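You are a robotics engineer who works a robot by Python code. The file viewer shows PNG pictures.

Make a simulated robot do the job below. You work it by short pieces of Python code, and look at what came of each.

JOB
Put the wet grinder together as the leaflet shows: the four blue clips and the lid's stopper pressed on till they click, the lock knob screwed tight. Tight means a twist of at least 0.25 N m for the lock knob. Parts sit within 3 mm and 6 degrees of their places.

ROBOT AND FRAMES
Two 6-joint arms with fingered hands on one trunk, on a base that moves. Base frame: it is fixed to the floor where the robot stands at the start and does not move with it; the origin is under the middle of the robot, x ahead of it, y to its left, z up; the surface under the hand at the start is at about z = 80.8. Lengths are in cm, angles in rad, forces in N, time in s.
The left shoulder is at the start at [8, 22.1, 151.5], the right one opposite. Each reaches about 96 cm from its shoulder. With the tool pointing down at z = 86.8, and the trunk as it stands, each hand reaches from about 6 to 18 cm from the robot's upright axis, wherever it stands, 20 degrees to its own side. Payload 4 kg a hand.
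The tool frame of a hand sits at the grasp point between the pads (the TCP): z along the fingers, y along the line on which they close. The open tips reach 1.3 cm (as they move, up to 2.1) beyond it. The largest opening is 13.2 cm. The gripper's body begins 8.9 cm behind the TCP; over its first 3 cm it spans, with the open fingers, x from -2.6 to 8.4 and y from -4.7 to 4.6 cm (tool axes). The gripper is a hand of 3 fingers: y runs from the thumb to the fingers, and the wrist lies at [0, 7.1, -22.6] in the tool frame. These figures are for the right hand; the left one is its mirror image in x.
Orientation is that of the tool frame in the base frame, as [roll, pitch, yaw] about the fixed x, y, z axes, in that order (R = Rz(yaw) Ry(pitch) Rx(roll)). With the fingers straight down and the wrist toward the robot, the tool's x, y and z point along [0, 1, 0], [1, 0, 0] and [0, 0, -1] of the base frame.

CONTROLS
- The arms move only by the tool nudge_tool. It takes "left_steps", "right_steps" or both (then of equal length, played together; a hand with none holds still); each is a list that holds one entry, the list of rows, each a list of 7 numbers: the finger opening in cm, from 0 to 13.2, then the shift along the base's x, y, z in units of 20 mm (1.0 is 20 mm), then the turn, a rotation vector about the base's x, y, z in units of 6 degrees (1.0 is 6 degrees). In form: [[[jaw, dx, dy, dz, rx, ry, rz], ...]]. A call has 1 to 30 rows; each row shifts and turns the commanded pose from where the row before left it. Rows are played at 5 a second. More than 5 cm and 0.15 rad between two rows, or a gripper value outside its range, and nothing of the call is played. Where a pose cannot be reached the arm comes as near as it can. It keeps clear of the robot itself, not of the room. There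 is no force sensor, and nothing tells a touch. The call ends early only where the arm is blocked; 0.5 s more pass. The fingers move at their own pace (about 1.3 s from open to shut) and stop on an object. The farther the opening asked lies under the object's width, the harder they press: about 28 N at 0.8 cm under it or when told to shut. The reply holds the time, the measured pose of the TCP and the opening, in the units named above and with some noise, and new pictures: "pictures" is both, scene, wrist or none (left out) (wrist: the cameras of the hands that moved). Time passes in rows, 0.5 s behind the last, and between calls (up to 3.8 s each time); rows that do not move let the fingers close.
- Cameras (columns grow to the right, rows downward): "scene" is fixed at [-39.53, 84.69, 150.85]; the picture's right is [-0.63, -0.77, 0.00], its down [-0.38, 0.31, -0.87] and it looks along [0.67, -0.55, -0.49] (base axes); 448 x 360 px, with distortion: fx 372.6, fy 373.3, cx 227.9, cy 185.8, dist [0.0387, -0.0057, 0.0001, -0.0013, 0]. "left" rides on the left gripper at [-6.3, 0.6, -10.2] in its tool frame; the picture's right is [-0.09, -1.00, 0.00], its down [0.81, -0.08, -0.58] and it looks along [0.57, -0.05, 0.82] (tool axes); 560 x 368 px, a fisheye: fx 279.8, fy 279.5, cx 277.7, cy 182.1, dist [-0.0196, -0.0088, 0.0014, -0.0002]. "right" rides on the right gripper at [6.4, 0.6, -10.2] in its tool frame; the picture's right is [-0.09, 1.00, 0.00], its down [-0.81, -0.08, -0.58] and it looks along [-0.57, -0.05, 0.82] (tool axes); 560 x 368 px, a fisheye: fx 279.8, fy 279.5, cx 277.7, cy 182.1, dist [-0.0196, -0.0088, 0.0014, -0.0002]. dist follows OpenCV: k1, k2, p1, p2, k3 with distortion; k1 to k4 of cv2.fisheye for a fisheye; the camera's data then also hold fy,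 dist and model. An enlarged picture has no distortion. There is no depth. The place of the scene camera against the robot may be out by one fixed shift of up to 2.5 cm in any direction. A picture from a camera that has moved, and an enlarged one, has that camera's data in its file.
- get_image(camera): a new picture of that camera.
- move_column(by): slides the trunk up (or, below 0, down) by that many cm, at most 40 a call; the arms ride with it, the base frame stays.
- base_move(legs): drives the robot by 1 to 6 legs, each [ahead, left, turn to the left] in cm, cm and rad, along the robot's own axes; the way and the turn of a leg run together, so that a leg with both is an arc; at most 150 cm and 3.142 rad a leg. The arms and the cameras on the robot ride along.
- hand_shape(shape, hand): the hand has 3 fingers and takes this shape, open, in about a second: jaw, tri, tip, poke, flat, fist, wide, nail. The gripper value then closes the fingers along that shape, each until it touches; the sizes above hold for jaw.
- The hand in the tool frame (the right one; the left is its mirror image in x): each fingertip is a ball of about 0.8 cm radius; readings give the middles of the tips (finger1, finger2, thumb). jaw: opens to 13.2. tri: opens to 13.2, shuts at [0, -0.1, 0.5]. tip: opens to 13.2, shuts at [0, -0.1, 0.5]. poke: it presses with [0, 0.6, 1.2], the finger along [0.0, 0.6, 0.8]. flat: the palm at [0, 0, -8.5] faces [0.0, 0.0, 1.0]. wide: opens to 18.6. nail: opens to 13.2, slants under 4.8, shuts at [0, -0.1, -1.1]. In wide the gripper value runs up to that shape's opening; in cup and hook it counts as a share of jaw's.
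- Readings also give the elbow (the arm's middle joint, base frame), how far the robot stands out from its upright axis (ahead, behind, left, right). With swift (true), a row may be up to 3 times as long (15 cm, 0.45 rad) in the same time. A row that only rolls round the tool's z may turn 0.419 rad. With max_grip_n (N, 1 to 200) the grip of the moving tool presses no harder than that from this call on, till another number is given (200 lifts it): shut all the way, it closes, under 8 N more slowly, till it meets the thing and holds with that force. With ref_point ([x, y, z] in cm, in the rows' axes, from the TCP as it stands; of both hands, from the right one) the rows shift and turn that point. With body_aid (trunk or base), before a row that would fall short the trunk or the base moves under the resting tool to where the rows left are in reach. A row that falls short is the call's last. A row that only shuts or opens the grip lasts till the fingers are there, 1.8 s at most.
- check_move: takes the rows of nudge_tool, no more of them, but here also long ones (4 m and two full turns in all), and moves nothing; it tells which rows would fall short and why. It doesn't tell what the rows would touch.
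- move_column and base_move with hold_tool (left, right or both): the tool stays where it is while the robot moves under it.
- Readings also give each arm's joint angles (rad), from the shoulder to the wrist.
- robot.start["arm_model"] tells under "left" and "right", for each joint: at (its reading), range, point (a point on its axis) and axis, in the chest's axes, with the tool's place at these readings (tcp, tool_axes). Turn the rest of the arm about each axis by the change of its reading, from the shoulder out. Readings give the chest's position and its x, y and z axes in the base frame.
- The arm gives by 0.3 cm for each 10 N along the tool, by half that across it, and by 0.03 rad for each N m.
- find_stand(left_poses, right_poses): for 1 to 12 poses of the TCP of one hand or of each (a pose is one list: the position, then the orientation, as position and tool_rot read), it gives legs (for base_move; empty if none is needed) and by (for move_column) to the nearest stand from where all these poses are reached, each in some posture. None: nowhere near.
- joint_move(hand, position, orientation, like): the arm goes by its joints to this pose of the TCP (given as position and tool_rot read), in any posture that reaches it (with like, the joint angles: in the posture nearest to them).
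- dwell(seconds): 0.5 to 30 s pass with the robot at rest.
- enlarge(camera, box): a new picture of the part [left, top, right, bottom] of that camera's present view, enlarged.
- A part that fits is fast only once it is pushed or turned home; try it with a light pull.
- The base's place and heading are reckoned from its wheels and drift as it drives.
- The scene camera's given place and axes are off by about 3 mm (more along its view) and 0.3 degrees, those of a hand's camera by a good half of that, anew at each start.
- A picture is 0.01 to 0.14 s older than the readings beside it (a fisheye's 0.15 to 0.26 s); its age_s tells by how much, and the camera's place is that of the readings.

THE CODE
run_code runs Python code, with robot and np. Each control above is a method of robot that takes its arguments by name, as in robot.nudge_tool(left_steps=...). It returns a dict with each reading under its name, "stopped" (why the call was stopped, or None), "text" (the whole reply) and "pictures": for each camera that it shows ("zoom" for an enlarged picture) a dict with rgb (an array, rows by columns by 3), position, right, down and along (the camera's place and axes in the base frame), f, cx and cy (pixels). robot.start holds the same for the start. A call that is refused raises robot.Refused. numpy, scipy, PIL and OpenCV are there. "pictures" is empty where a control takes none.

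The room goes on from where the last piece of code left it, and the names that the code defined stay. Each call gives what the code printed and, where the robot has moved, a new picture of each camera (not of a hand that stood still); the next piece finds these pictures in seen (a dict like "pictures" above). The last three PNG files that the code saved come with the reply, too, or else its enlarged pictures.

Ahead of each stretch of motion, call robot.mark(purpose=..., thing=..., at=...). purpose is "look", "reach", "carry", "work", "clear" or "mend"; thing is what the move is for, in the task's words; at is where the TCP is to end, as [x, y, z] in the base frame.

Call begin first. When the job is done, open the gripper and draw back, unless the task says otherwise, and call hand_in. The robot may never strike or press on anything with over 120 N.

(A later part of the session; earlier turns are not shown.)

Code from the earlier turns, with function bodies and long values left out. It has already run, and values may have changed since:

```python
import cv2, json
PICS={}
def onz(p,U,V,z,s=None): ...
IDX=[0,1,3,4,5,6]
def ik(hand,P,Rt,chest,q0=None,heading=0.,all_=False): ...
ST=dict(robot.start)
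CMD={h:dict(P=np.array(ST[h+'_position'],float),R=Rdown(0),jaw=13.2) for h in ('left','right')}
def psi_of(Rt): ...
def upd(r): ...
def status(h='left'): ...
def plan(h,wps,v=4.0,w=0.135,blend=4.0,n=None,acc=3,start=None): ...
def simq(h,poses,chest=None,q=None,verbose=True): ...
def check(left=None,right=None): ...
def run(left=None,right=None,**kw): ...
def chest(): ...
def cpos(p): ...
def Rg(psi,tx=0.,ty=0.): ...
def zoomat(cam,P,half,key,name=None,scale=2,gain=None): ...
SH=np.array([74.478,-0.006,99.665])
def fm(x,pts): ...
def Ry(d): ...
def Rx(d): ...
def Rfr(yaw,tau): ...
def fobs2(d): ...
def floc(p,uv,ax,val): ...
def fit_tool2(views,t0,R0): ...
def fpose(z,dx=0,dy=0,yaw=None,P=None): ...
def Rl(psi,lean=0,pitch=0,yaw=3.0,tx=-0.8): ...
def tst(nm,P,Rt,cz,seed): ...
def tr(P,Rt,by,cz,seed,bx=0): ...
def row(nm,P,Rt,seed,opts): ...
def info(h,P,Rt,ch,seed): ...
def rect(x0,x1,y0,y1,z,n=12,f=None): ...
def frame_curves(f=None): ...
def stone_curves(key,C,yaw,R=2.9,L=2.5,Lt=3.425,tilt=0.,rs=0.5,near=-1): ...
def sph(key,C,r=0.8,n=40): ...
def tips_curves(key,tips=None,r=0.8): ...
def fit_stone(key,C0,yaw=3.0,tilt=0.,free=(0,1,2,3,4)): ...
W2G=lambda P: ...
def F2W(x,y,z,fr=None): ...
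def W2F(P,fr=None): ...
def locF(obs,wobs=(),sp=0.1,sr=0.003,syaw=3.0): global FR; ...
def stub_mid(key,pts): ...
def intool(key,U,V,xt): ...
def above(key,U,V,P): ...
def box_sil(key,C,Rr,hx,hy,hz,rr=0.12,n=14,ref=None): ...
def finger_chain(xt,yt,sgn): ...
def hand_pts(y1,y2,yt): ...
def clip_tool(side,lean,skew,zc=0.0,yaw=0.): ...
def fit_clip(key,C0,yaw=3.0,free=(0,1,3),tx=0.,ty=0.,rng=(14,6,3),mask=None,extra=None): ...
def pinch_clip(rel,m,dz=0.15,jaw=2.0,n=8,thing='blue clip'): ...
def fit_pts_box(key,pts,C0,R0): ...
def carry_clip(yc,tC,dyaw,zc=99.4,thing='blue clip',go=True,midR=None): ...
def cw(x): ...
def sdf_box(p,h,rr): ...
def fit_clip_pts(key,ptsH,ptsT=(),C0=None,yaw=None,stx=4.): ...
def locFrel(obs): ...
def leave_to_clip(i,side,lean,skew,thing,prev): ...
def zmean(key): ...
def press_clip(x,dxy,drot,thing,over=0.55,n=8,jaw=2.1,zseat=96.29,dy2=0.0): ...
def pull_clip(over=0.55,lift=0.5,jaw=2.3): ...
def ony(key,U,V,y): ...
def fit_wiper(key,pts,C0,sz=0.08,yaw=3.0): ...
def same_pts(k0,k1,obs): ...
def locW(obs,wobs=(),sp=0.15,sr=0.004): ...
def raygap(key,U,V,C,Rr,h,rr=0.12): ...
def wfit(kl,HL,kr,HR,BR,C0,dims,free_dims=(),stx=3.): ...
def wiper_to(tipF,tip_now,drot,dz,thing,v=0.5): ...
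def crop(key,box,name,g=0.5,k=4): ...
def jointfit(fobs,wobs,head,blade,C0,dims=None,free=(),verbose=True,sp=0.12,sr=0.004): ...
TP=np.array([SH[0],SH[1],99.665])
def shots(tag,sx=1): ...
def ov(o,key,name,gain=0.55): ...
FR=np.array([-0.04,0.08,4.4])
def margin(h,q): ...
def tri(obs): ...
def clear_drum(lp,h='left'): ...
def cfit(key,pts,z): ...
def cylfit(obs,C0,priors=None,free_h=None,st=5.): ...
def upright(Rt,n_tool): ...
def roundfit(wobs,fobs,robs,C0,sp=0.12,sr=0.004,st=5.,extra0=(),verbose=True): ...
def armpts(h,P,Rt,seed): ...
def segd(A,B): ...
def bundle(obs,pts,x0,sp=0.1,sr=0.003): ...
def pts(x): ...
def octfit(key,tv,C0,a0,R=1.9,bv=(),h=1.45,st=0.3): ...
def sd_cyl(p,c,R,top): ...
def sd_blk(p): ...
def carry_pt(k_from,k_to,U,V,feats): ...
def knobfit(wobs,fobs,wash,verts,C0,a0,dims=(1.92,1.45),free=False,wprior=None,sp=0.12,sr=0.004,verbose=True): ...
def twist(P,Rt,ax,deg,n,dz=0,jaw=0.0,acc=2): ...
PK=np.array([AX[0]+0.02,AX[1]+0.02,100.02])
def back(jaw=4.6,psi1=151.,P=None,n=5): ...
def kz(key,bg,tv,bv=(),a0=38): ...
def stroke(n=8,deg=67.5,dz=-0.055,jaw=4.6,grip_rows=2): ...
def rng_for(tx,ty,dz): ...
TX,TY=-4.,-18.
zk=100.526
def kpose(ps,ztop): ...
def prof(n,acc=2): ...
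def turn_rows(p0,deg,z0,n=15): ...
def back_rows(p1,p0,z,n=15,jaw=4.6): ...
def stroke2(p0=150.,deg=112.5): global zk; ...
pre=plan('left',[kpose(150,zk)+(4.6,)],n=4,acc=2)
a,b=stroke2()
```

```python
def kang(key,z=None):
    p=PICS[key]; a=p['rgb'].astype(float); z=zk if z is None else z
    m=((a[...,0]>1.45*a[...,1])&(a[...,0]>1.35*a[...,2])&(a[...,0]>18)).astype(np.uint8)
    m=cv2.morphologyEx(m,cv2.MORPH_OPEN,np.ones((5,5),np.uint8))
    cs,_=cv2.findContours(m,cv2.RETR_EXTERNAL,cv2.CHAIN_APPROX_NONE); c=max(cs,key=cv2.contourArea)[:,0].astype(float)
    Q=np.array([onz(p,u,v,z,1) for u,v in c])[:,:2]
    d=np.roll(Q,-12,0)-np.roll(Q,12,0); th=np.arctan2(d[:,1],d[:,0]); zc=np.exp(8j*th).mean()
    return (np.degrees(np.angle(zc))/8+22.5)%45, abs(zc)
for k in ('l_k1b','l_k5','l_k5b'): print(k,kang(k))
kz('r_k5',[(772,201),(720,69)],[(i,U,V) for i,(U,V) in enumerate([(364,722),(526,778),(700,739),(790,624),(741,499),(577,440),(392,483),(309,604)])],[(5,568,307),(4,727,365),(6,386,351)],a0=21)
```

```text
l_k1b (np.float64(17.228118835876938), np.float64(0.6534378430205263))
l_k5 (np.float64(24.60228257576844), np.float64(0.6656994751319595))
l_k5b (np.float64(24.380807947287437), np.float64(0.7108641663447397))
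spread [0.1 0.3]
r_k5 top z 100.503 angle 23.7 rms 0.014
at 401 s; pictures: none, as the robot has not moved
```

```python
zk=100.49; ang=24.4; NS=5
def strokes(n):
    global ang,NS
    for _ in range(n):
        NS+=1; a,b=stroke2()
        robot.mark(purpose='work',thing='lock knob',at=a[-1][0].tolist())
        run(left=a,max_grip_n=10)
        zoomat('left',[SH[0],SH[1],100],3.6,'l_k%d'%NS,'b.png',scale=2,gain=0.55); an,qq=kang('l_k%d'%NS)
        slip=((an-(ang-112.5))+22.5)%45-22.5; print('stroke',NS,'angle %.1f q %.2f slip(mod 45) %.1f'%(an,qq,slip),ST['left_fingertips']); ang=an
        if abs(slip)>8 or ST['stopped']: return False
        run(left=b)
        zoomat('right',[SH[0],SH[1],99.8],3.6,'r_k%d'%NS,'a.png',scale=2,gain=0.55)
    return True
print(strokes(4))
```

```text
left P [ 74.19   0.05 100.13] err [-0.282 -0.049 -0.07 ] psi 38.5 roterr(deg) [-0.16  0.2   0.38] w 2.91 q [-0.195  0.953  0.728  0.684 -1.861  0.883] t 405.9 stopped None
stroke 6 angle 3.4 q 0.64 slip(mod 45) 1.5 [[-1.24, 2.26, 0.64], [1.22, 2.18, 0.42], [-0.01, -2.33, 0.42]]
left P [ 74.44  -0.33 100.26] err [-0.18  -0.213  0.06 ] psi 150.9 roterr(deg) [0.38 0.18 0.22] w 4.6 q [-0.419  0.785  1.049 -0.204 -1.173  2.939] t 410.7 stopped None
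left P [ 74.21  -0.08 100.17] err [-0.262 -0.179  0.009] psi 38.0 roterr(deg) [-0.12 -0.05 -0.17] w 2.89 q [-0.197  0.951  0.731  0.682 -1.862  0.876] t 415.5 stopped None
stroke 7 angle 27.4 q 0.66 slip(mod 45) 1.6 [[-1.2, 2.14, 0.53], [1.21, 2.29, 0.45], [0.03, -2.29, 0.44]]
left P [ 74.44  -0.35 100.31] err [-0.18  -0.233  0.149] psi 150.9 roterr(deg) [0.13 0.33 0.27] w 4.55 q [-0.419  0.789  1.045 -0.201 -1.171  2.943] t 420.3 stopped None
left P [ 74.28   0.12 100.08] err [-0.192  0.021 -0.042] psi 38.3 roterr(deg) [0.   0.18 0.13] w 2.88 q [-0.197  0.955  0.724  0.681 -1.861  0.88 ] t 425.2 stopped None
stroke 8 angle 5.4 q 0.66 slip(mod 45) 0.4 [[-1.24, 2.3, 0.59], [1.2, 2.09, 0.5], [-0.11, -2.31, 0.4]]
left P [ 74.45  -0.35 100.18] err [-0.17  -0.233  0.058] psi 150.8 roterr(deg) [0.11 0.28 0.14] w 4.57 q [-0.419  0.787  1.047 -0.201 -1.171  2.941] t 429.9 stopped None
left P [ 74.22   0.06 100.1 ] err [-0.252 -0.039  0.017] psi 37.9 roterr(deg) [-0.42  0.07 -0.21] w 3.01 q [-0.195  0.953  0.728  0.686 -1.862  0.874] t 434.7 stopped None
stroke 9 angle 29.4 q 0.61 slip(mod 45) 1.5 [[-1.14, 2.25, 0.44], [1.26, 2.2, 0.44], [-0.04, -2.35, 0.4]]
left P [ 74.43  -0.38 100.11] err [-0.19  -0.263  0.027] psi 150.8 roterr(deg) [0.06 0.31 0.2 ] w 4.6 q [-0.419  0.789  1.044 -0.199 -1.171  2.941] t 439.4 stopped None
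True
at 439 s; pictures: scene, b.png, a.png
```

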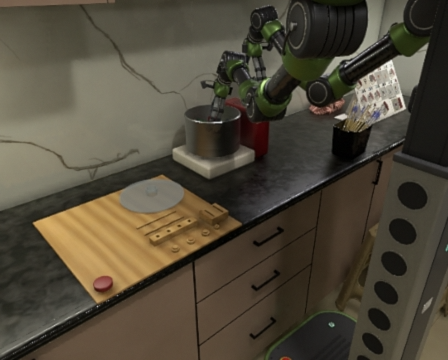

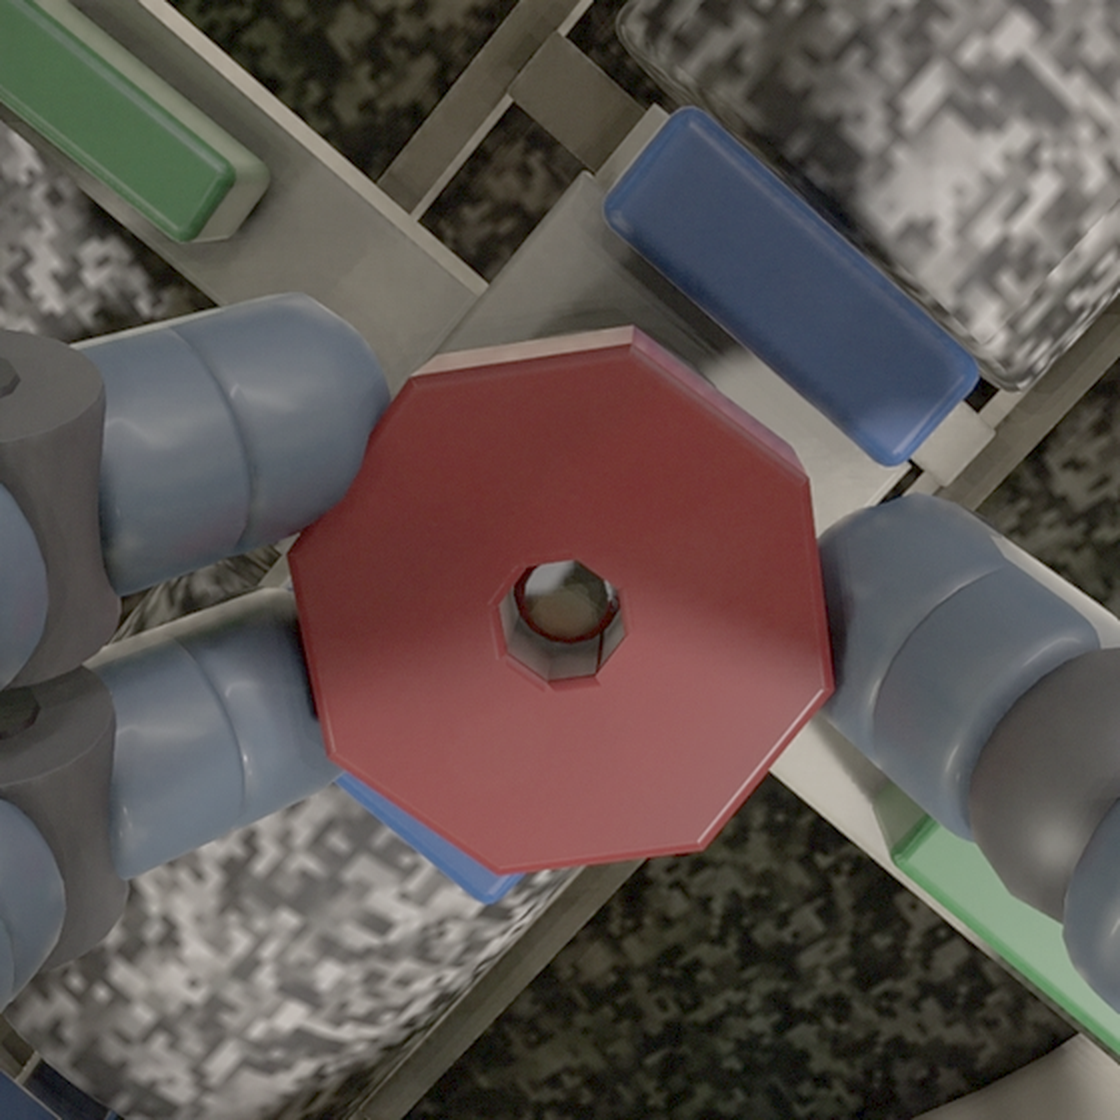

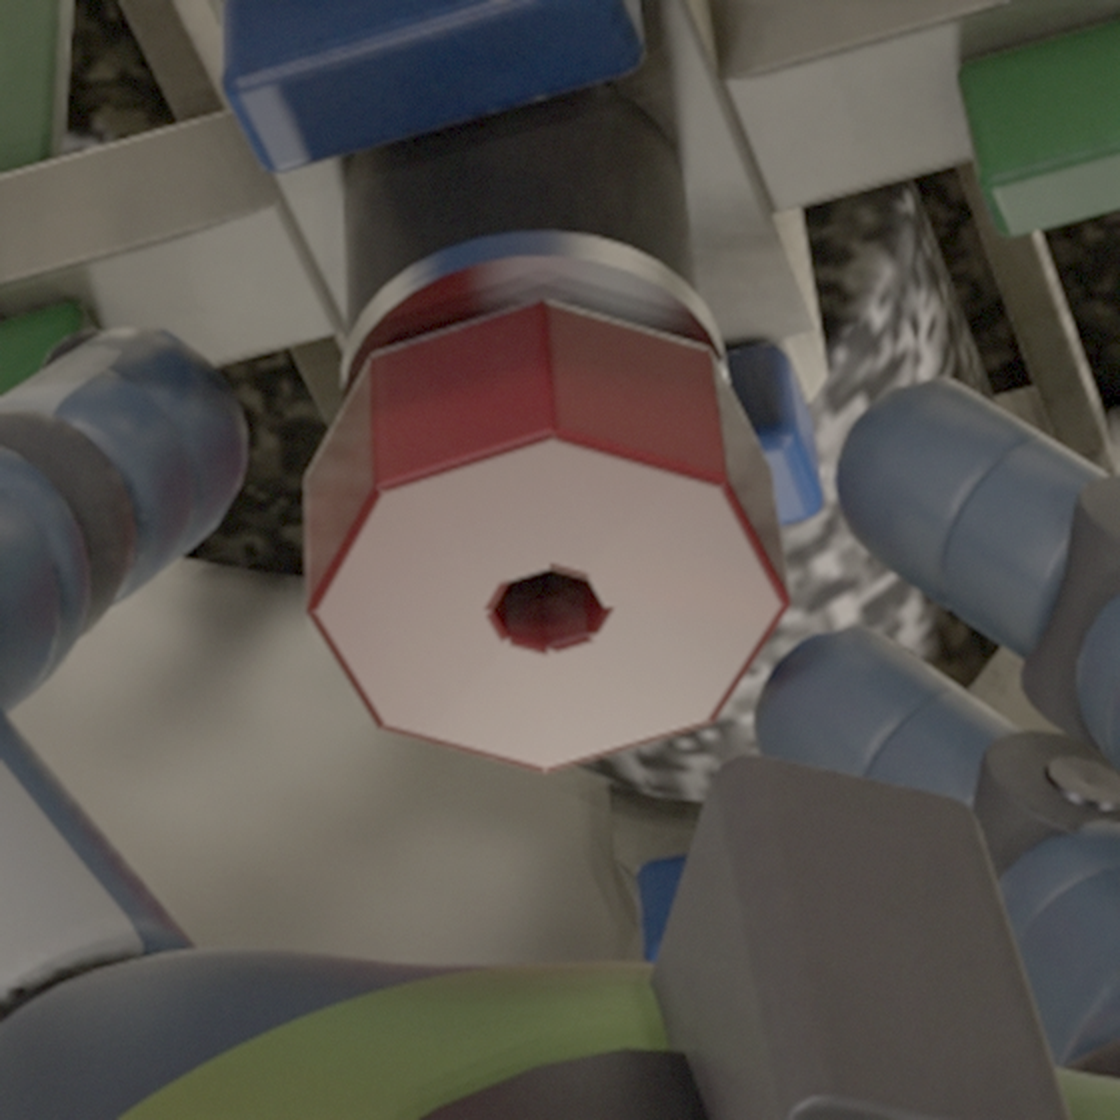

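```python
print(NS,ang,zk,ST['clock'],CMD['left']['P'],psi_of(CMD['left']['R']),CMD['left']['jaw'])
kz('r_k9',[(774,210),(722,78)],[(i,U,V) for i,(U,V) in enumerate([(379,726),(546,772),(714,722),(790,602),(727,484),(555,430),(377,488),(308,611)])],[(5,547,299),(4,713,349),(6,371,353)],a0=29)
zoomat('left',[SH[0],SH[1],100],3.6,'l_k9b','b.png',scale=2,gain=0.55); print(kang('l_k9b'))
```

```text
9 29.402024619539567 100.33375 439.4 [ 74.62   -0.117 100.083] 150.62439818251215 4.6
spread [0.1 0.3]
r_k9 top z 100.328 angle 28.9 rms 0.012
(np.float64(29.440775171508676), np.float64(0.6541088964720704))
at 439 s; pictures: b.png
```

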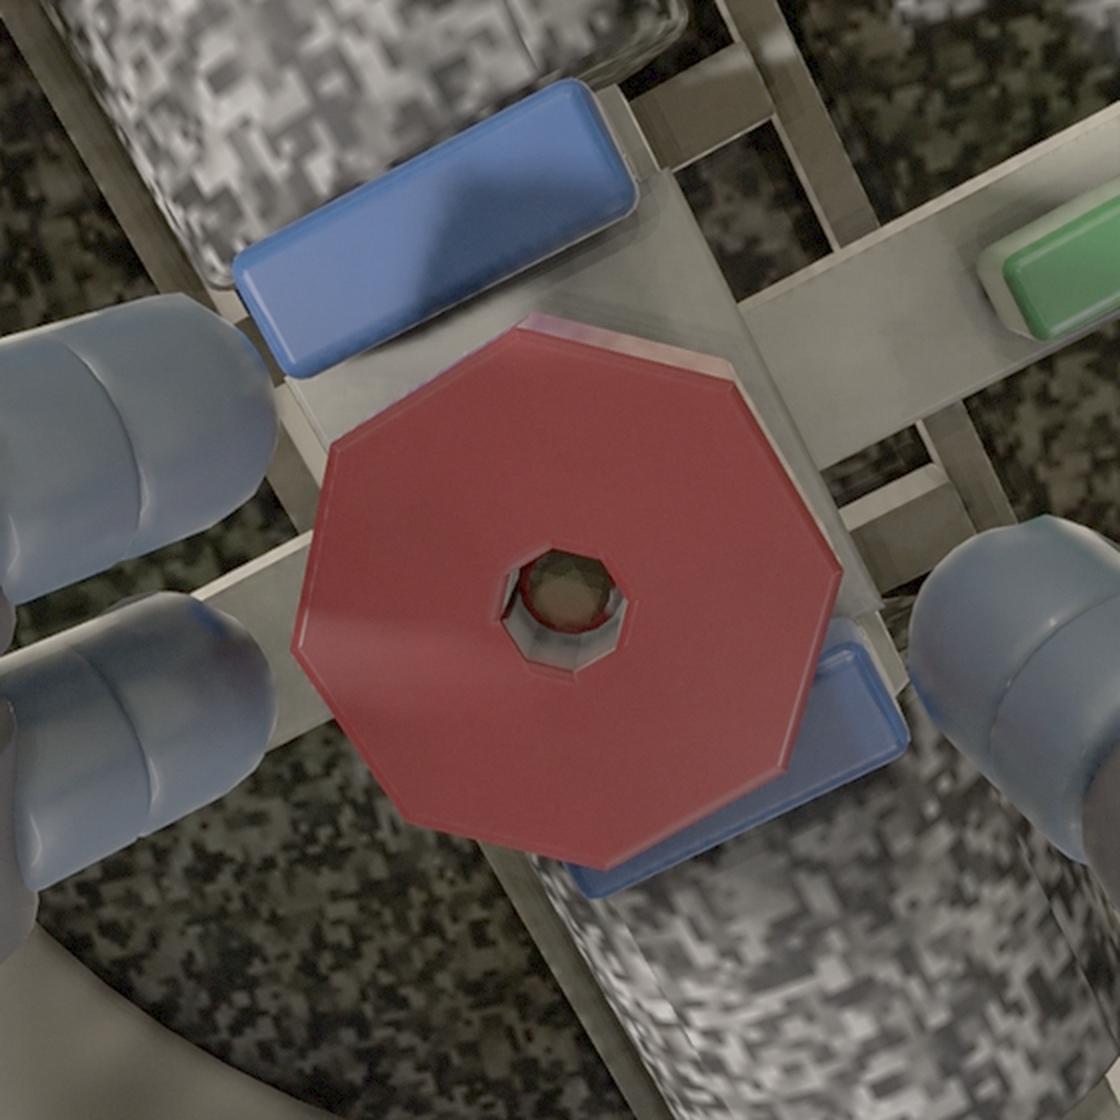

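```python
print(strokes(5))
```

```text
left P [ 74.05   0.08 100.12] err [-0.422 -0.019  0.076] psi 38.1 roterr(deg) [-0.25  0.13 -0.02] w 2.86 q [-0.195  0.953  0.728  0.684 -1.862  0.876] t 444.1 stopped None
stroke 10 angle 7.8 q 0.66 slip(mod 45) 0.9 [[-1.14, 2.37, 0.45], [1.23, 2.12, 0.5], [-0.02, -2.28, 0.42]]
left P [ 74.46  -0.4  100.36] err [-0.16  -0.283  0.316] psi 150.8 roterr(deg) [0.21 0.34 0.18] w 4.59 q [-0.419  0.787  1.045 -0.199 -1.173  2.939] t 448.9 stopped None
left P [ 74.17  -0.06 100.13] err [-0.302 -0.159  0.125] psi 38.3 roterr(deg) [-0.23  0.01  0.19] w 2.98 q [-0.197  0.948  0.74   0.684 -1.862  0.883] t 453.9 stopped None
stroke 11 angle 31.1 q 0.52 slip(mod 45) 0.7 [[-1.24, 2.17, 0.53], [1.21, 2.34, 0.52], [0.03, -2.23, 0.37]]
left P [ 74.32  -0.35 100.2 ] err [-0.3   -0.233  0.195] psi 150.8 roterr(deg) [0.15 0.13 0.16] w 4.57 q [-0.419  0.785  1.049 -0.199 -1.173  2.941] t 458.6 stopped None
left P [ 74.08   0.13 100.2 ] err [-0.392  0.031  0.234] psi 38.4 roterr(deg) [-0.11  0.23  0.33] w 2.98 q [-0.195  0.951  0.733  0.684 -1.861  0.885] t 463.6 stopped None
stroke 12 angle 9.3 q 0.63 slip(mod 45) 0.7 [[-1.12, 2.3, 0.5], [1.17, 2.22, 0.56], [0.03, -2.31, 0.37]]
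left P [ 74.51  -0.22 100.22] err [-0.11  -0.103  0.254] psi 151.1 roterr(deg) [ 0.19 -0.02  0.42] w 4.59 q [-0.421  0.785  1.049 -0.206 -1.169  2.943] t 468.4 stopped None
left P [ 74.18   0.05 100.14] err [-0.292 -0.049  0.214] psi 38.0 roterr(deg) [-0.37  0.1  -0.09] w 2.94 q [-0.195  0.951  0.731  0.688 -1.862  0.876] t 472.9 stopped None
stroke 13 angle 31.7 q 0.54 slip(mod 45) -0.0 [[-1.21, 2.21, 0.47], [1.18, 2.2, 0.54], [0.0, -2.43, 0.41]]
left P [ 74.38  -0.26 100.15] err [-0.24  -0.143  0.224] psi 150.5 roterr(deg) [ 0.08  0.35 -0.07] w 4.58 q [-0.417  0.785  1.052 -0.195 -1.175  2.934] t 477.7 stopped None
left P [ 74.21   0.13 100.09] err [-0.262  0.031  0.203] psi 38.3 roterr(deg) [-0.28  0.17  0.19] w 2.72 q [-0.194  0.953  0.726  0.686 -1.861  0.878] t 482.0 stopped None
stroke 14 angle 11.5 q 0.62 slip(mod 45) 2.3 [[-1.2, 2.31, 0.53], [1.15, 2.06, 0.57], [0.0, -2.31, 0.38]]
left P [ 74.47  -0.32 100.29] err [-0.15  -0.203  0.403] psi 150.5 roterr(deg) [ 0.08  0.23 -0.16] w 4.57 q [-0.417  0.787  1.049 -0.195 -1.173  2.937] t 486.8 stopped None
True
at 487 s; pictures: scene, b.png, a.png
```

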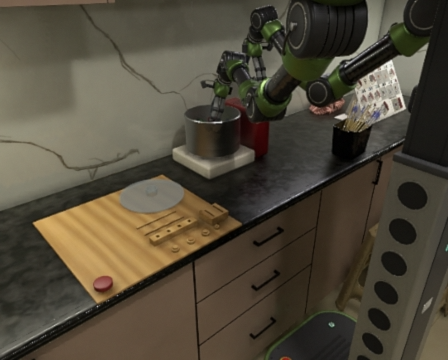

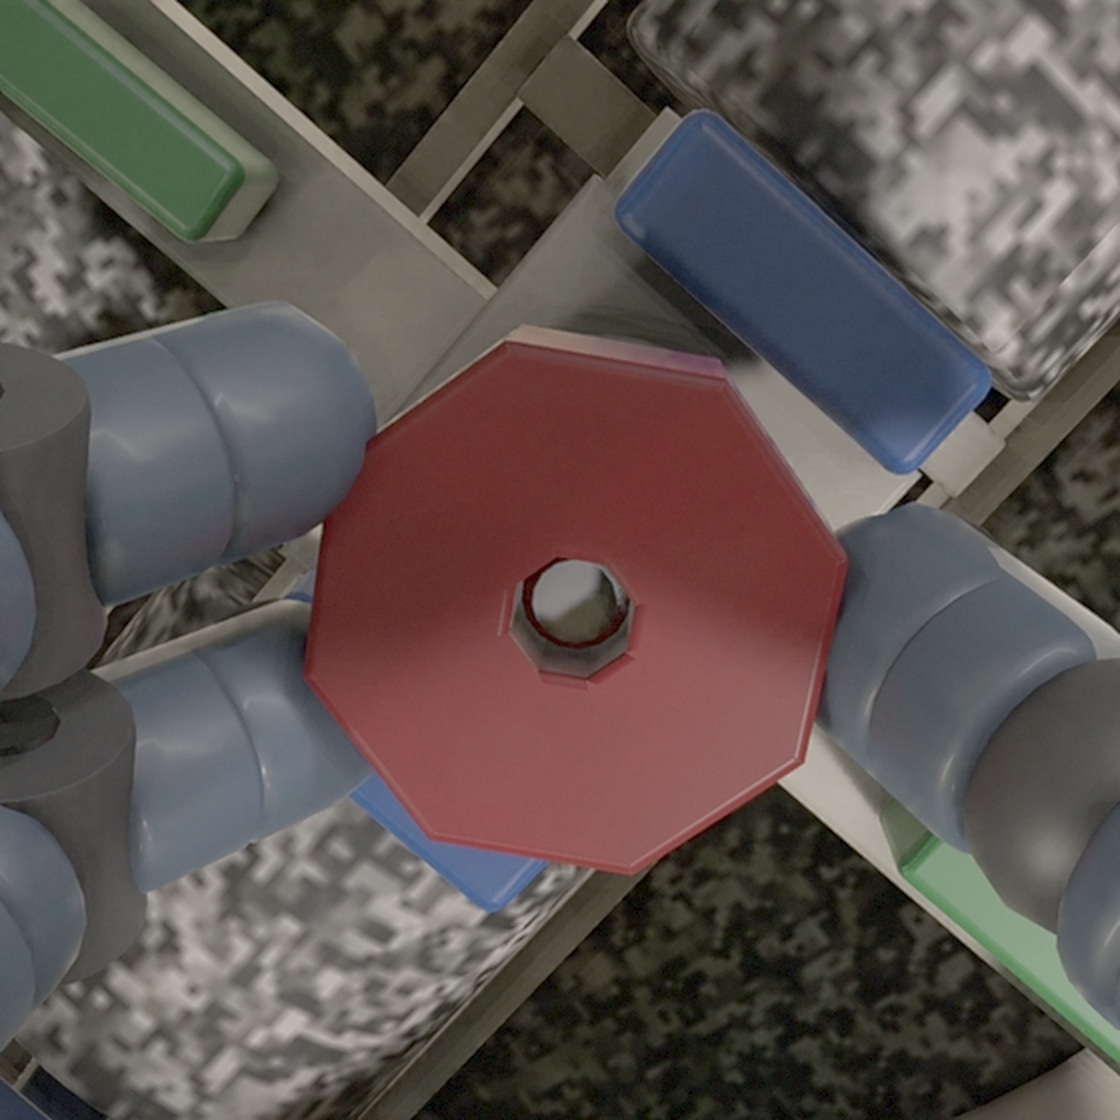

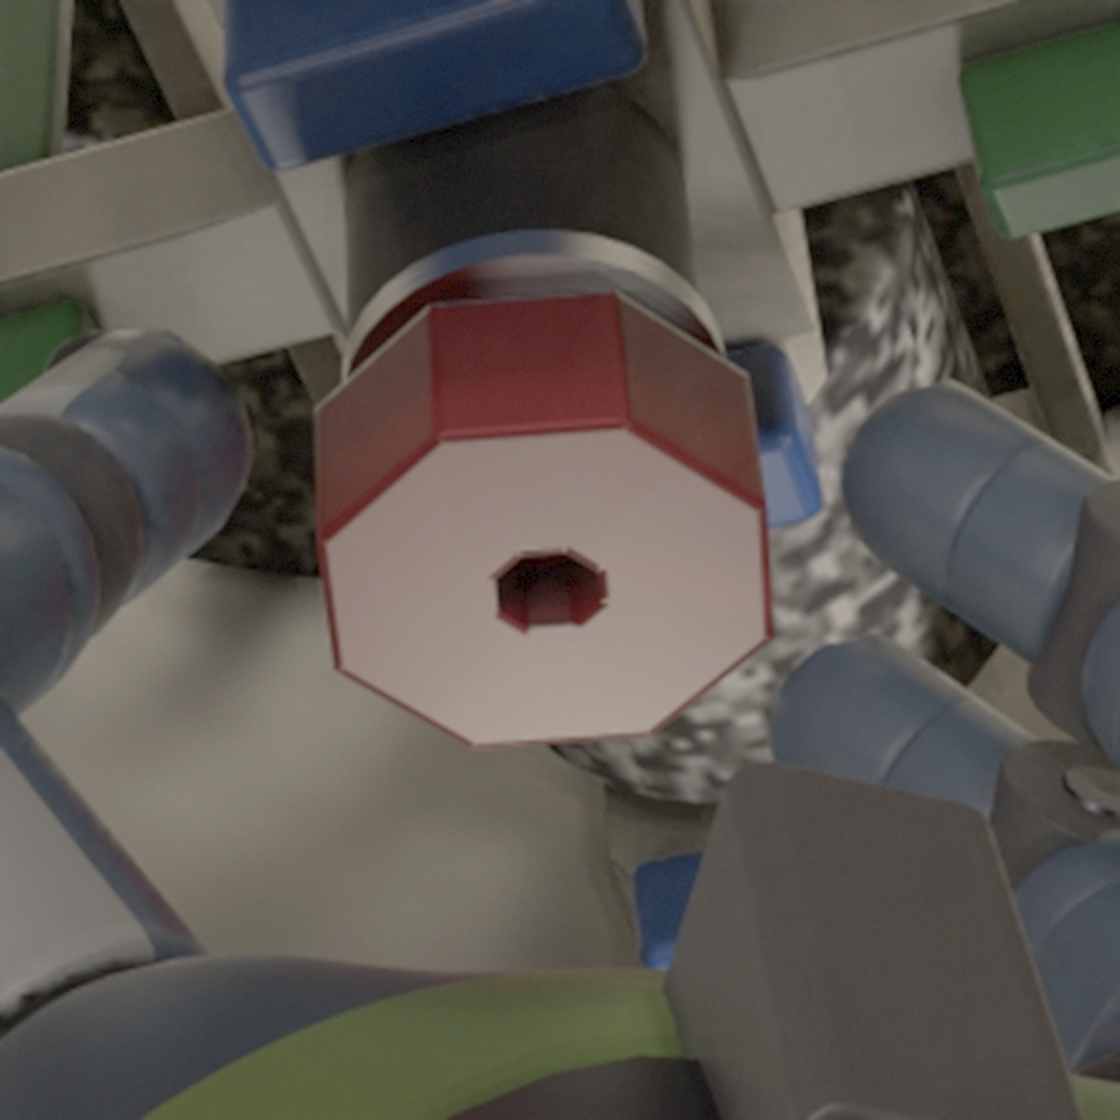

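```python
kz('r_k14',[(774,210),(722,78)],[(i,U,V) for i,(U,V) in enumerate([(335,669),(471,747),(653,735),(774,636),(765,506),(629,423),(440,435),(321,539)])],[(5,616,293),(4,749,374),(6,431,305),(7,314,410)],a0=11)
print(ST['text'][:1500]); print(zk,CMD['left']['P'])
zoomat('left',[SH[0],SH[1],100],3.6,'l_k14b','b.png',scale=2,gain=0.55); print(kang('l_k14b'),PICS['l_k14b']['tool'][0])
```

```text
spread [0.1 0.3]
r_k14 top z 100.136 angle 10.8 rms 0.013
clock: 486.8
left_position: [74.47, -0.32, 100.29]
left_tool_rot: [3.065, 0.313, -2.11]
left_gripper_width: 4.57
left_shape: jaw
left_fingertips: [[-1.16, 3.08, 0.51], [1.2, 3.14, 0.49], [0.02, -3.27, 0.4]]
left_joint angles: [-0.417, 0.787, 0.0, 1.049, -0.195, -1.173, 2.937]
left_elbow: [34.82, 9.95, 117.43]
right_position: [71.04, -17.63, 113.11]
right_tool_rot: [3.138, 0.002, -1.776]
right_gripper_width: 13.11
right_shape: tip
right_fingertips: [[1.13, 7.36, 0.48], [-1.25, 7.37, 0.48], [-0.04, -7.5, 0.39]]
right_joint angles: [-0.105, 0.742, 0.0, 1.566, -0.197, -1.632, -2.911]
right_elbow: [36.11, -19.29, 115.89]
left joints allow a turn about the tool's z of: [1.222, 0.0]
trunk travel left (down, up): [-66.2, 17.8]
robot x, y, heading: [-0.09, -0.07, 0.001]
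stands out: [80.7, 29.0, 31.5, 30.1]
chest position: [0.56, -0.06, 140.93]
chest axes: [[1.0, 0.0, -0.0038], [0.0, 1.0, 0.0006], [0.0038, -0.0006, 1.0]]
100.1384375 [74.62  -0.117 99.887]
(np.float64(12.136693993446784), np.float64(0.7205663503706545)) [ 74.457  -0.206 100.263]
at 487 s; pictures: b.png
```

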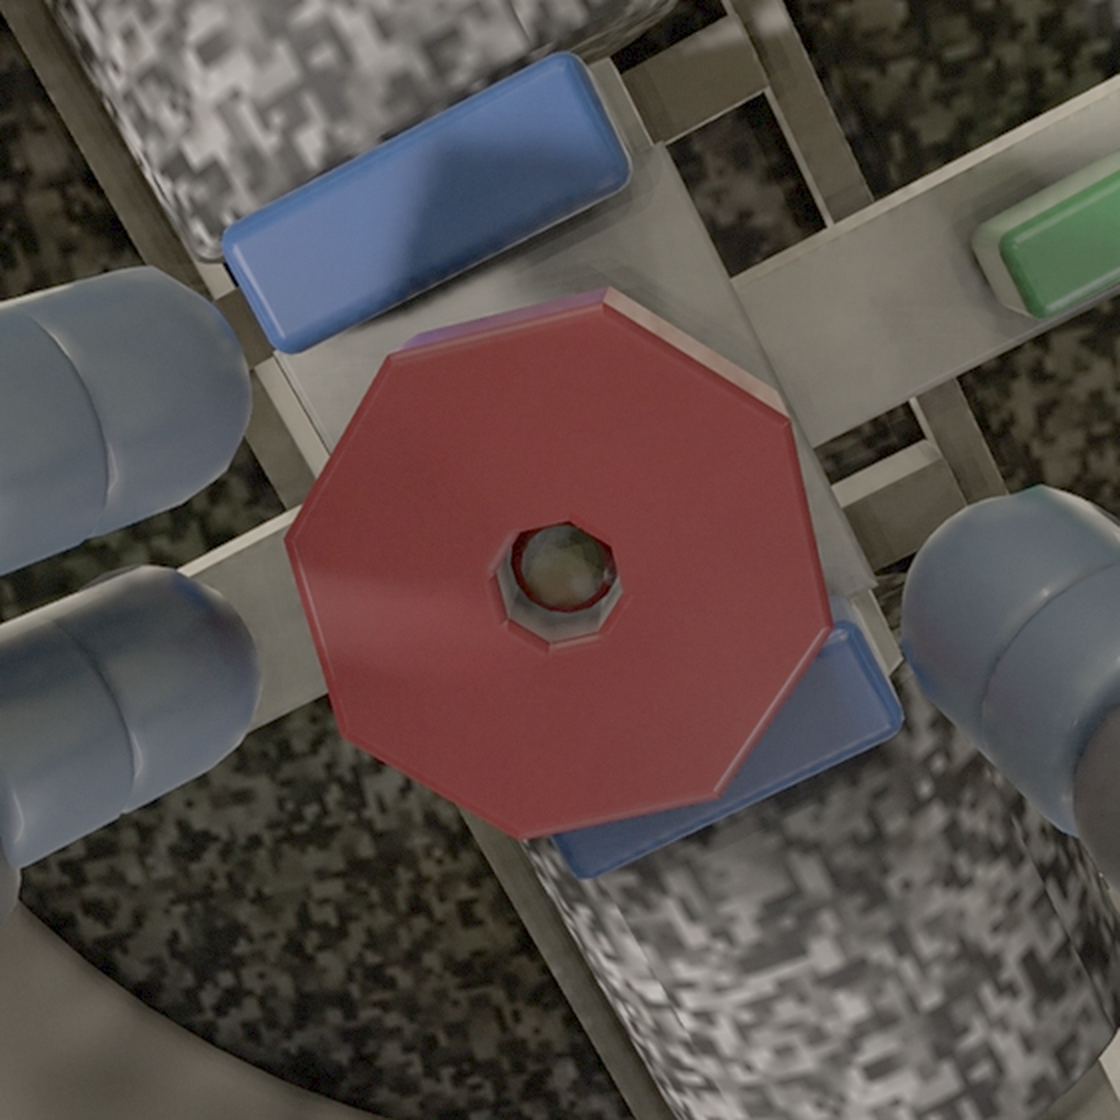

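```python
CMD['left']['P']=CMD['left']['P']+[0,0,0.39]; zk=100.13; ang=11.8; PS=150.
def part(deg,n=6,grip_first=False,N=11,tag=None):
    global PS,ang
    lp=([kpose(PS,zk)+(4.6,)] if grip_first=='lower' else [])+([kpose(PS,zk)+(0.0,)]*2 if grip_first else [])
    lp+=[kpose(PS-deg*t,zk)+(0.0,) for t in prof(n)]
    robot.mark(purpose='work',thing='lock knob',at=lp[-1][0].tolist())
    run(left=lp,max_grip_n=N); PS-=deg
    zoomat('left',[SH[0],SH[1],100],3.6,tag,'b.png',scale=2,gain=0.55); an,qq=kang(tag)
    slip=((an-(ang-deg))+10)%45-10; print('psi',PS,'angle %.1f q %.2f slip %.1f'%(an,qq,slip),ST['left_fingertips']); ang=an; return slip
for j in range(3):
    s=part(37.5,grip_first='lower' if j==0 else False,tag='l_k15_%d'%j)
    if s>4: break
```

```text
left P [74.37 -0.23 99.77] err [-0.154 -0.145 -0.109] psi 113.3 roterr(deg) [ 0.24 -0.1   0.14] w 3.07 q [-0.337  0.698  1.196  0.288 -1.264  2.189] t 489.7 stopped None
psi 112.5 angle 22.6 q 0.71 slip 3.3 [[-1.24, 2.27, 0.5], [1.18, 2.19, 0.56], [0.02, -2.4, 0.37]]
left P [74.06  0.06 99.8 ] err [-0.407  0.062 -0.079] psi 76.1 roterr(deg) [ 0.06 -0.08  0.46] w 2.99 q [-0.244  0.745  1.108  0.63  -1.555  1.534] t 491.5 stopped None
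psi 75.0 angle 40.0 q 0.69 slip 9.9 [[-1.24, 2.27, 0.5], [1.22, 2.07, 0.39], [-0.01, -2.33, 0.43]]
at 492 s; pictures: scene, left, b.png
```

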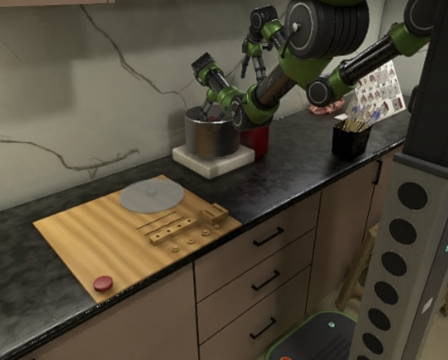

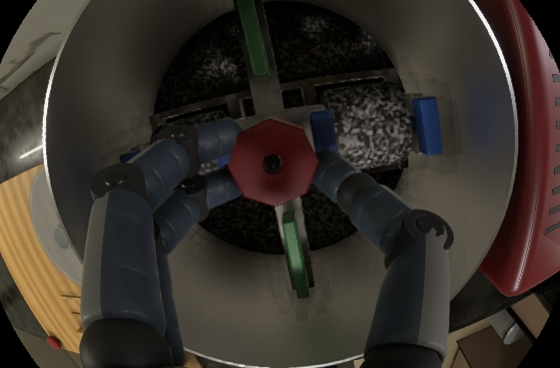

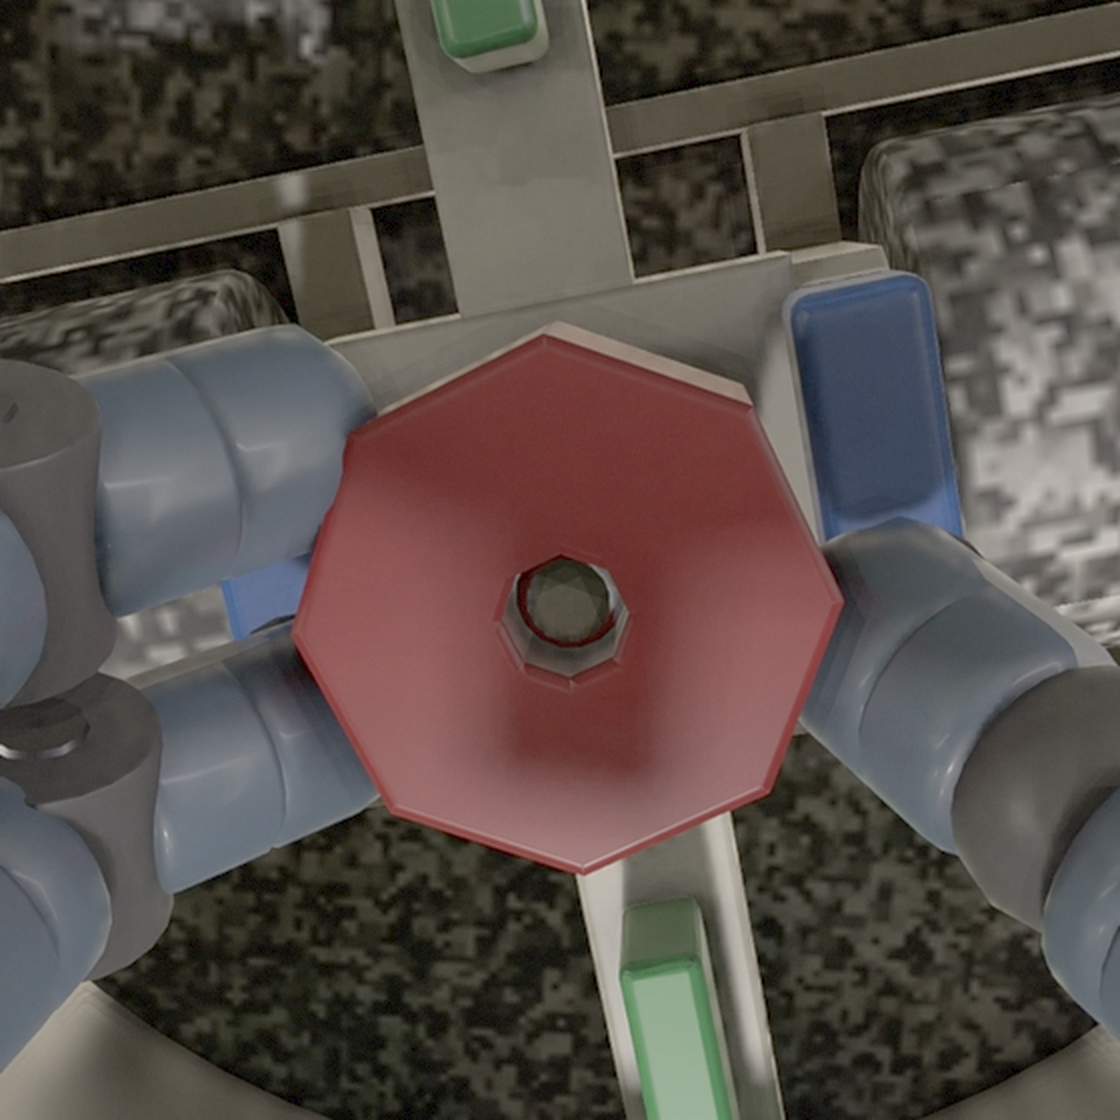

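```python
import inspect
status()
print(ST['left_fingertips'])
part(15,4,False,14,'k30')
```

```text
left P [74.06  0.06 99.8 ] err [-0.407  0.062 -0.079] psi 76.1 roterr(deg) [ 0.06 -0.08  0.46] w 2.99 q [-0.244  0.745  1.108  0.63  -1.555  1.534] t 491.5 stopped None
[[-1.24, 2.27, 0.5], [1.22, 2.07, 0.39], [-0.01, -2.33, 0.43]]
left P [74.06 -0.01 99.79] err [-0.401 -0.049 -0.089] psi 61.2 roterr(deg) [0.   0.39 0.59] w 2.98 q [-0.218  0.808  0.993  0.693 -1.688  1.286] t 492.8 stopped None
psi 60.0 angle 27.2 q 0.72 slip 2.2 [[-1.24, 2.27, 0.5], [1.22, 2.07, 0.39], [-0.01, -2.33, 0.43]]
at 493 s; pictures: scene, left, b.png
```

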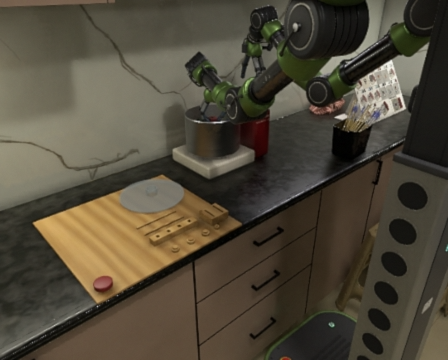

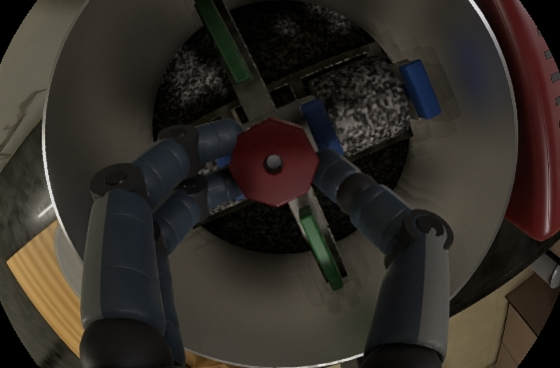

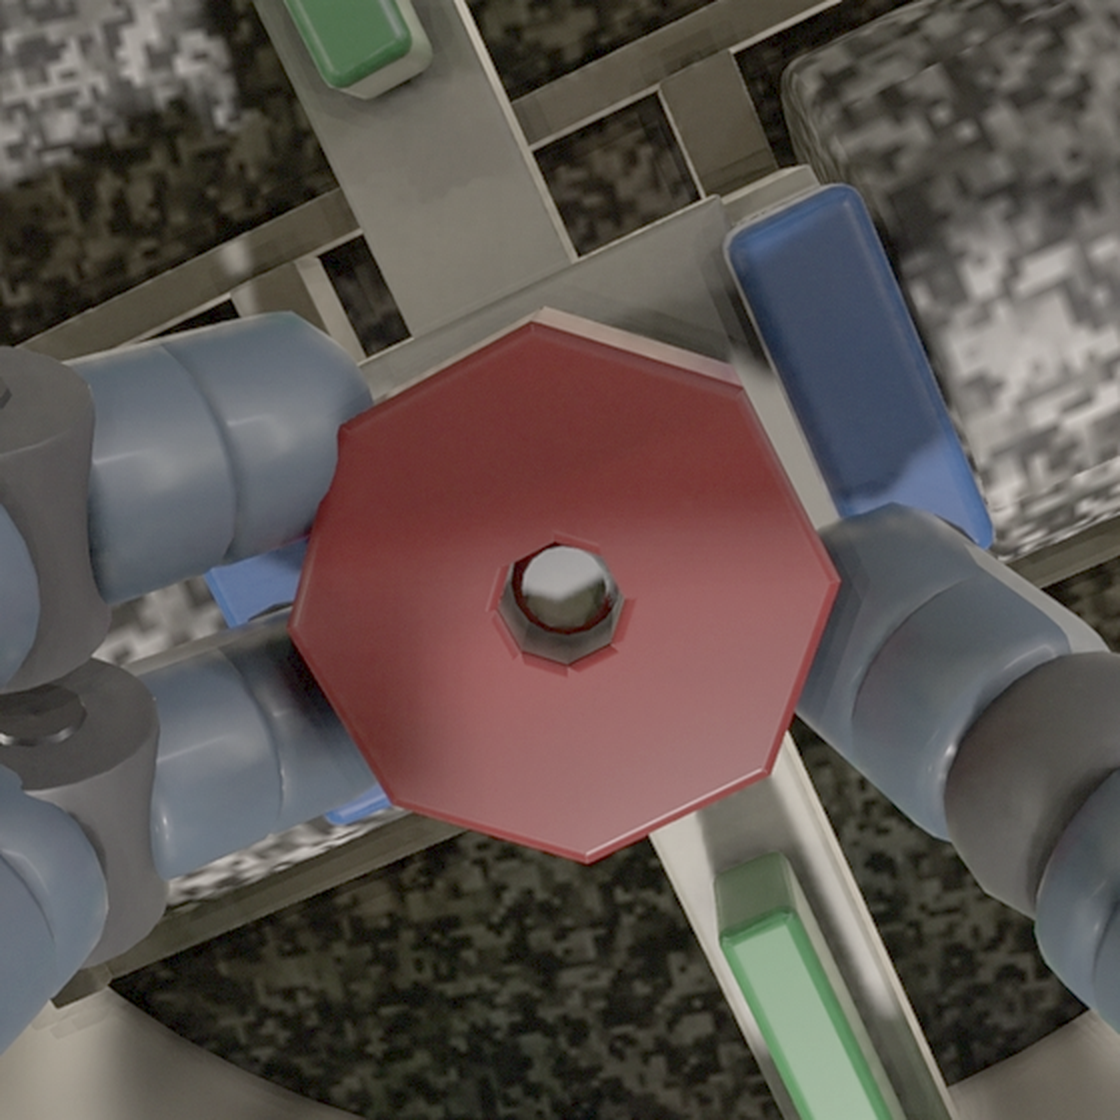

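```python
print([k for k in PICS][-12:])
p=PICS['k30']
print(FR, TP)
# edge of the wiper bar in this picture
for z in (95,96,97):
    a=onz(p,455,5,z,2); b=onz(p,575,255,z,2); c=onz(p,790,735,z,2); d=onz(p,945,1080,z,2)
    print(z,np.degrees(np.arctan2(*(a-d)[[1,0]])),np.degrees(np.arctan2(*(a-b)[[1,0]])),np.degrees(np.arctan2(*(c-d)[[1,0]])))
ks=[k for k in PICS][-3:]
import PIL.Image as I
ims=[cv2.resize((255*(PICS[k]['rgb']/255.)**0.55).astype(np.uint8),(560,560)) for k in ks]
I.fromarray(np.hstack(ims)).save('a.png')
```

```text
['l_k11', 'r_k11', 'l_k12', 'r_k12', 'l_k13', 'r_k13', 'l_k14', 'r_k14', 'l_k14b', 'l_k15_0', 'l_k15_1', 'k30']
[-0.04  0.08  4.4 ] [74.478 -0.006 99.665]
95 1.5557370199050127 2.7672785047317157 1.2778044185710835
96 1.555737019905014 2.767278504731731 1.2778044185710866
97 1.5557370199050118 2.7672785047317183 1.2778044185710837
at 493 s; pictures: a.png
```

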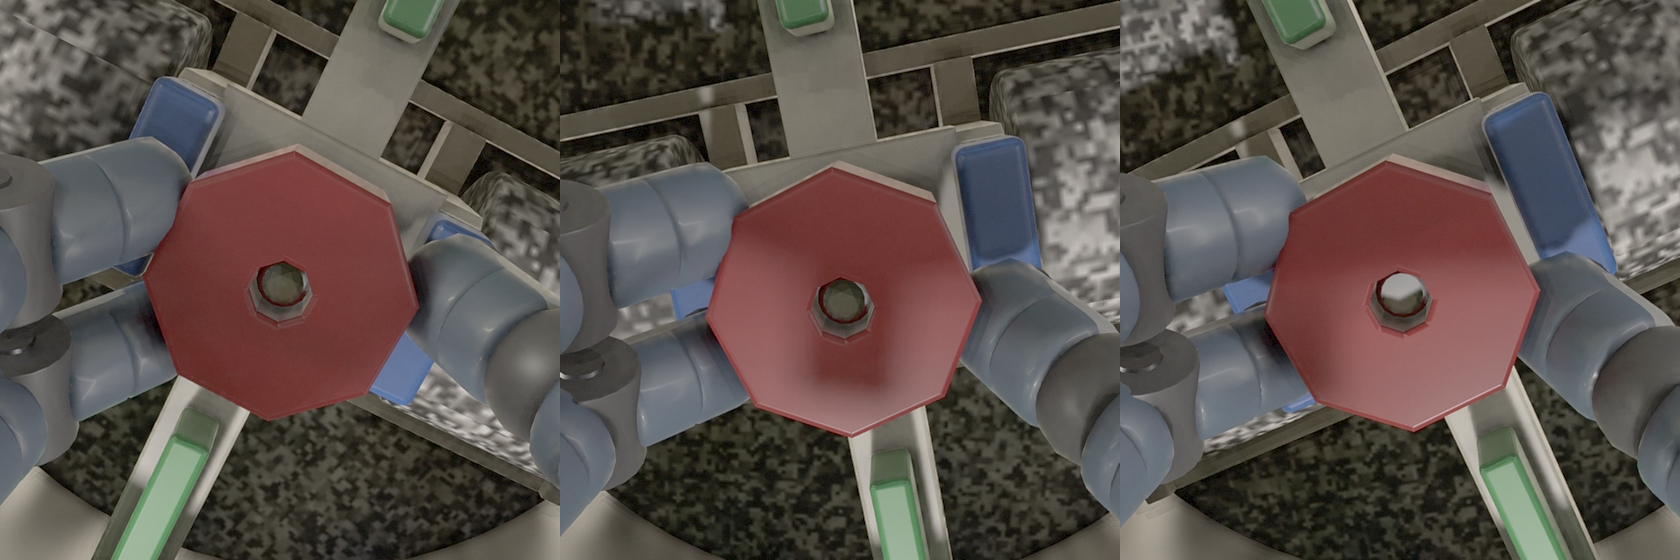

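```python
def ortho(key,z,C,half,N=560,g=0.45):
    p=PICS[key]; xs=np.linspace(half,-half,N); X,Y=np.meshgrid(xs,xs,indexing='ij')
    P=np.stack([C[0]+X,C[1]+Y,np.full_like(X,z)],-1)-cpos(p)
    w=P@np.array(p['along']); u=p['cx']+p['f']*(P@np.array(p['right']))/w; v=p['cy']+p['f']*(P@np.array(p['down']))/w
    im=cv2.remap(p['rgb'],u.astype(np.float32),v.astype(np.float32),cv2.INTER_LINEAR)
    return (255*(im/255.)**g).astype(np.uint8)
ims=[ortho(k,88.0,SH,8,560,0.35) for k in ks]
I.fromarray(np.hstack(ims)).save('a.png')
```

```text
at 493 s; pictures: a.png
```

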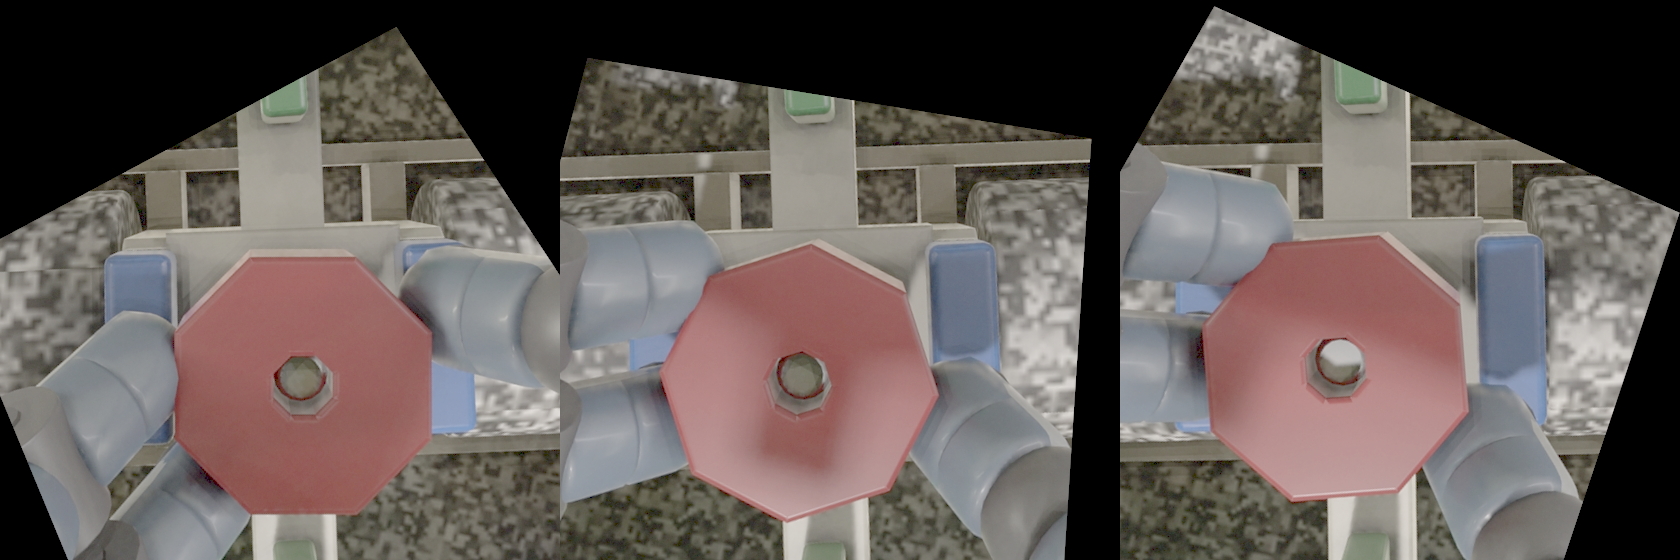

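```python
part(22.5,5,False,14,'k31')
E=[]
for i in range(8):
    r=upd(robot.get_image(camera='left')) if False else None
print(ST.keys())
```

```text
left P [74.06  0.31 99.8 ] err [-0.412  0.211 -0.079] psi 38.9 roterr(deg) [-0.03  0.22  0.8 ] w 2.96 q [-0.194  0.946  0.73   0.682 -1.854  0.887] t 494.2 stopped None
psi 37.5 angle 9.1 q 0.69 slip 4.5 [[-1.24, 2.27, 0.5], [1.14, 1.91, 0.44], [-0.01, -2.33, 0.43]]
dict_keys(['stopped', 'text', 'clock', 'left_position', 'left_tool_rot', 'left_gripper_width', 'left_shape', 'left_fingertips', 'left_joint angles', 'left_elbow', 'right_position', 'right_tool_rot', 'right_gripper_width', 'right_shape', 'right_fingertips', 'right_joint angles', 'right_elbow', 'trunk travel left (down, up)', 'robot x, y, heading', 'stands out', 'chest position', 'chest axes', 'pictures', 'arm_model', "left joints allow a turn about the tool's z of", "right joints allow a turn about the tool's z of"])
at 494 s; pictures: scene, left, b.png
```

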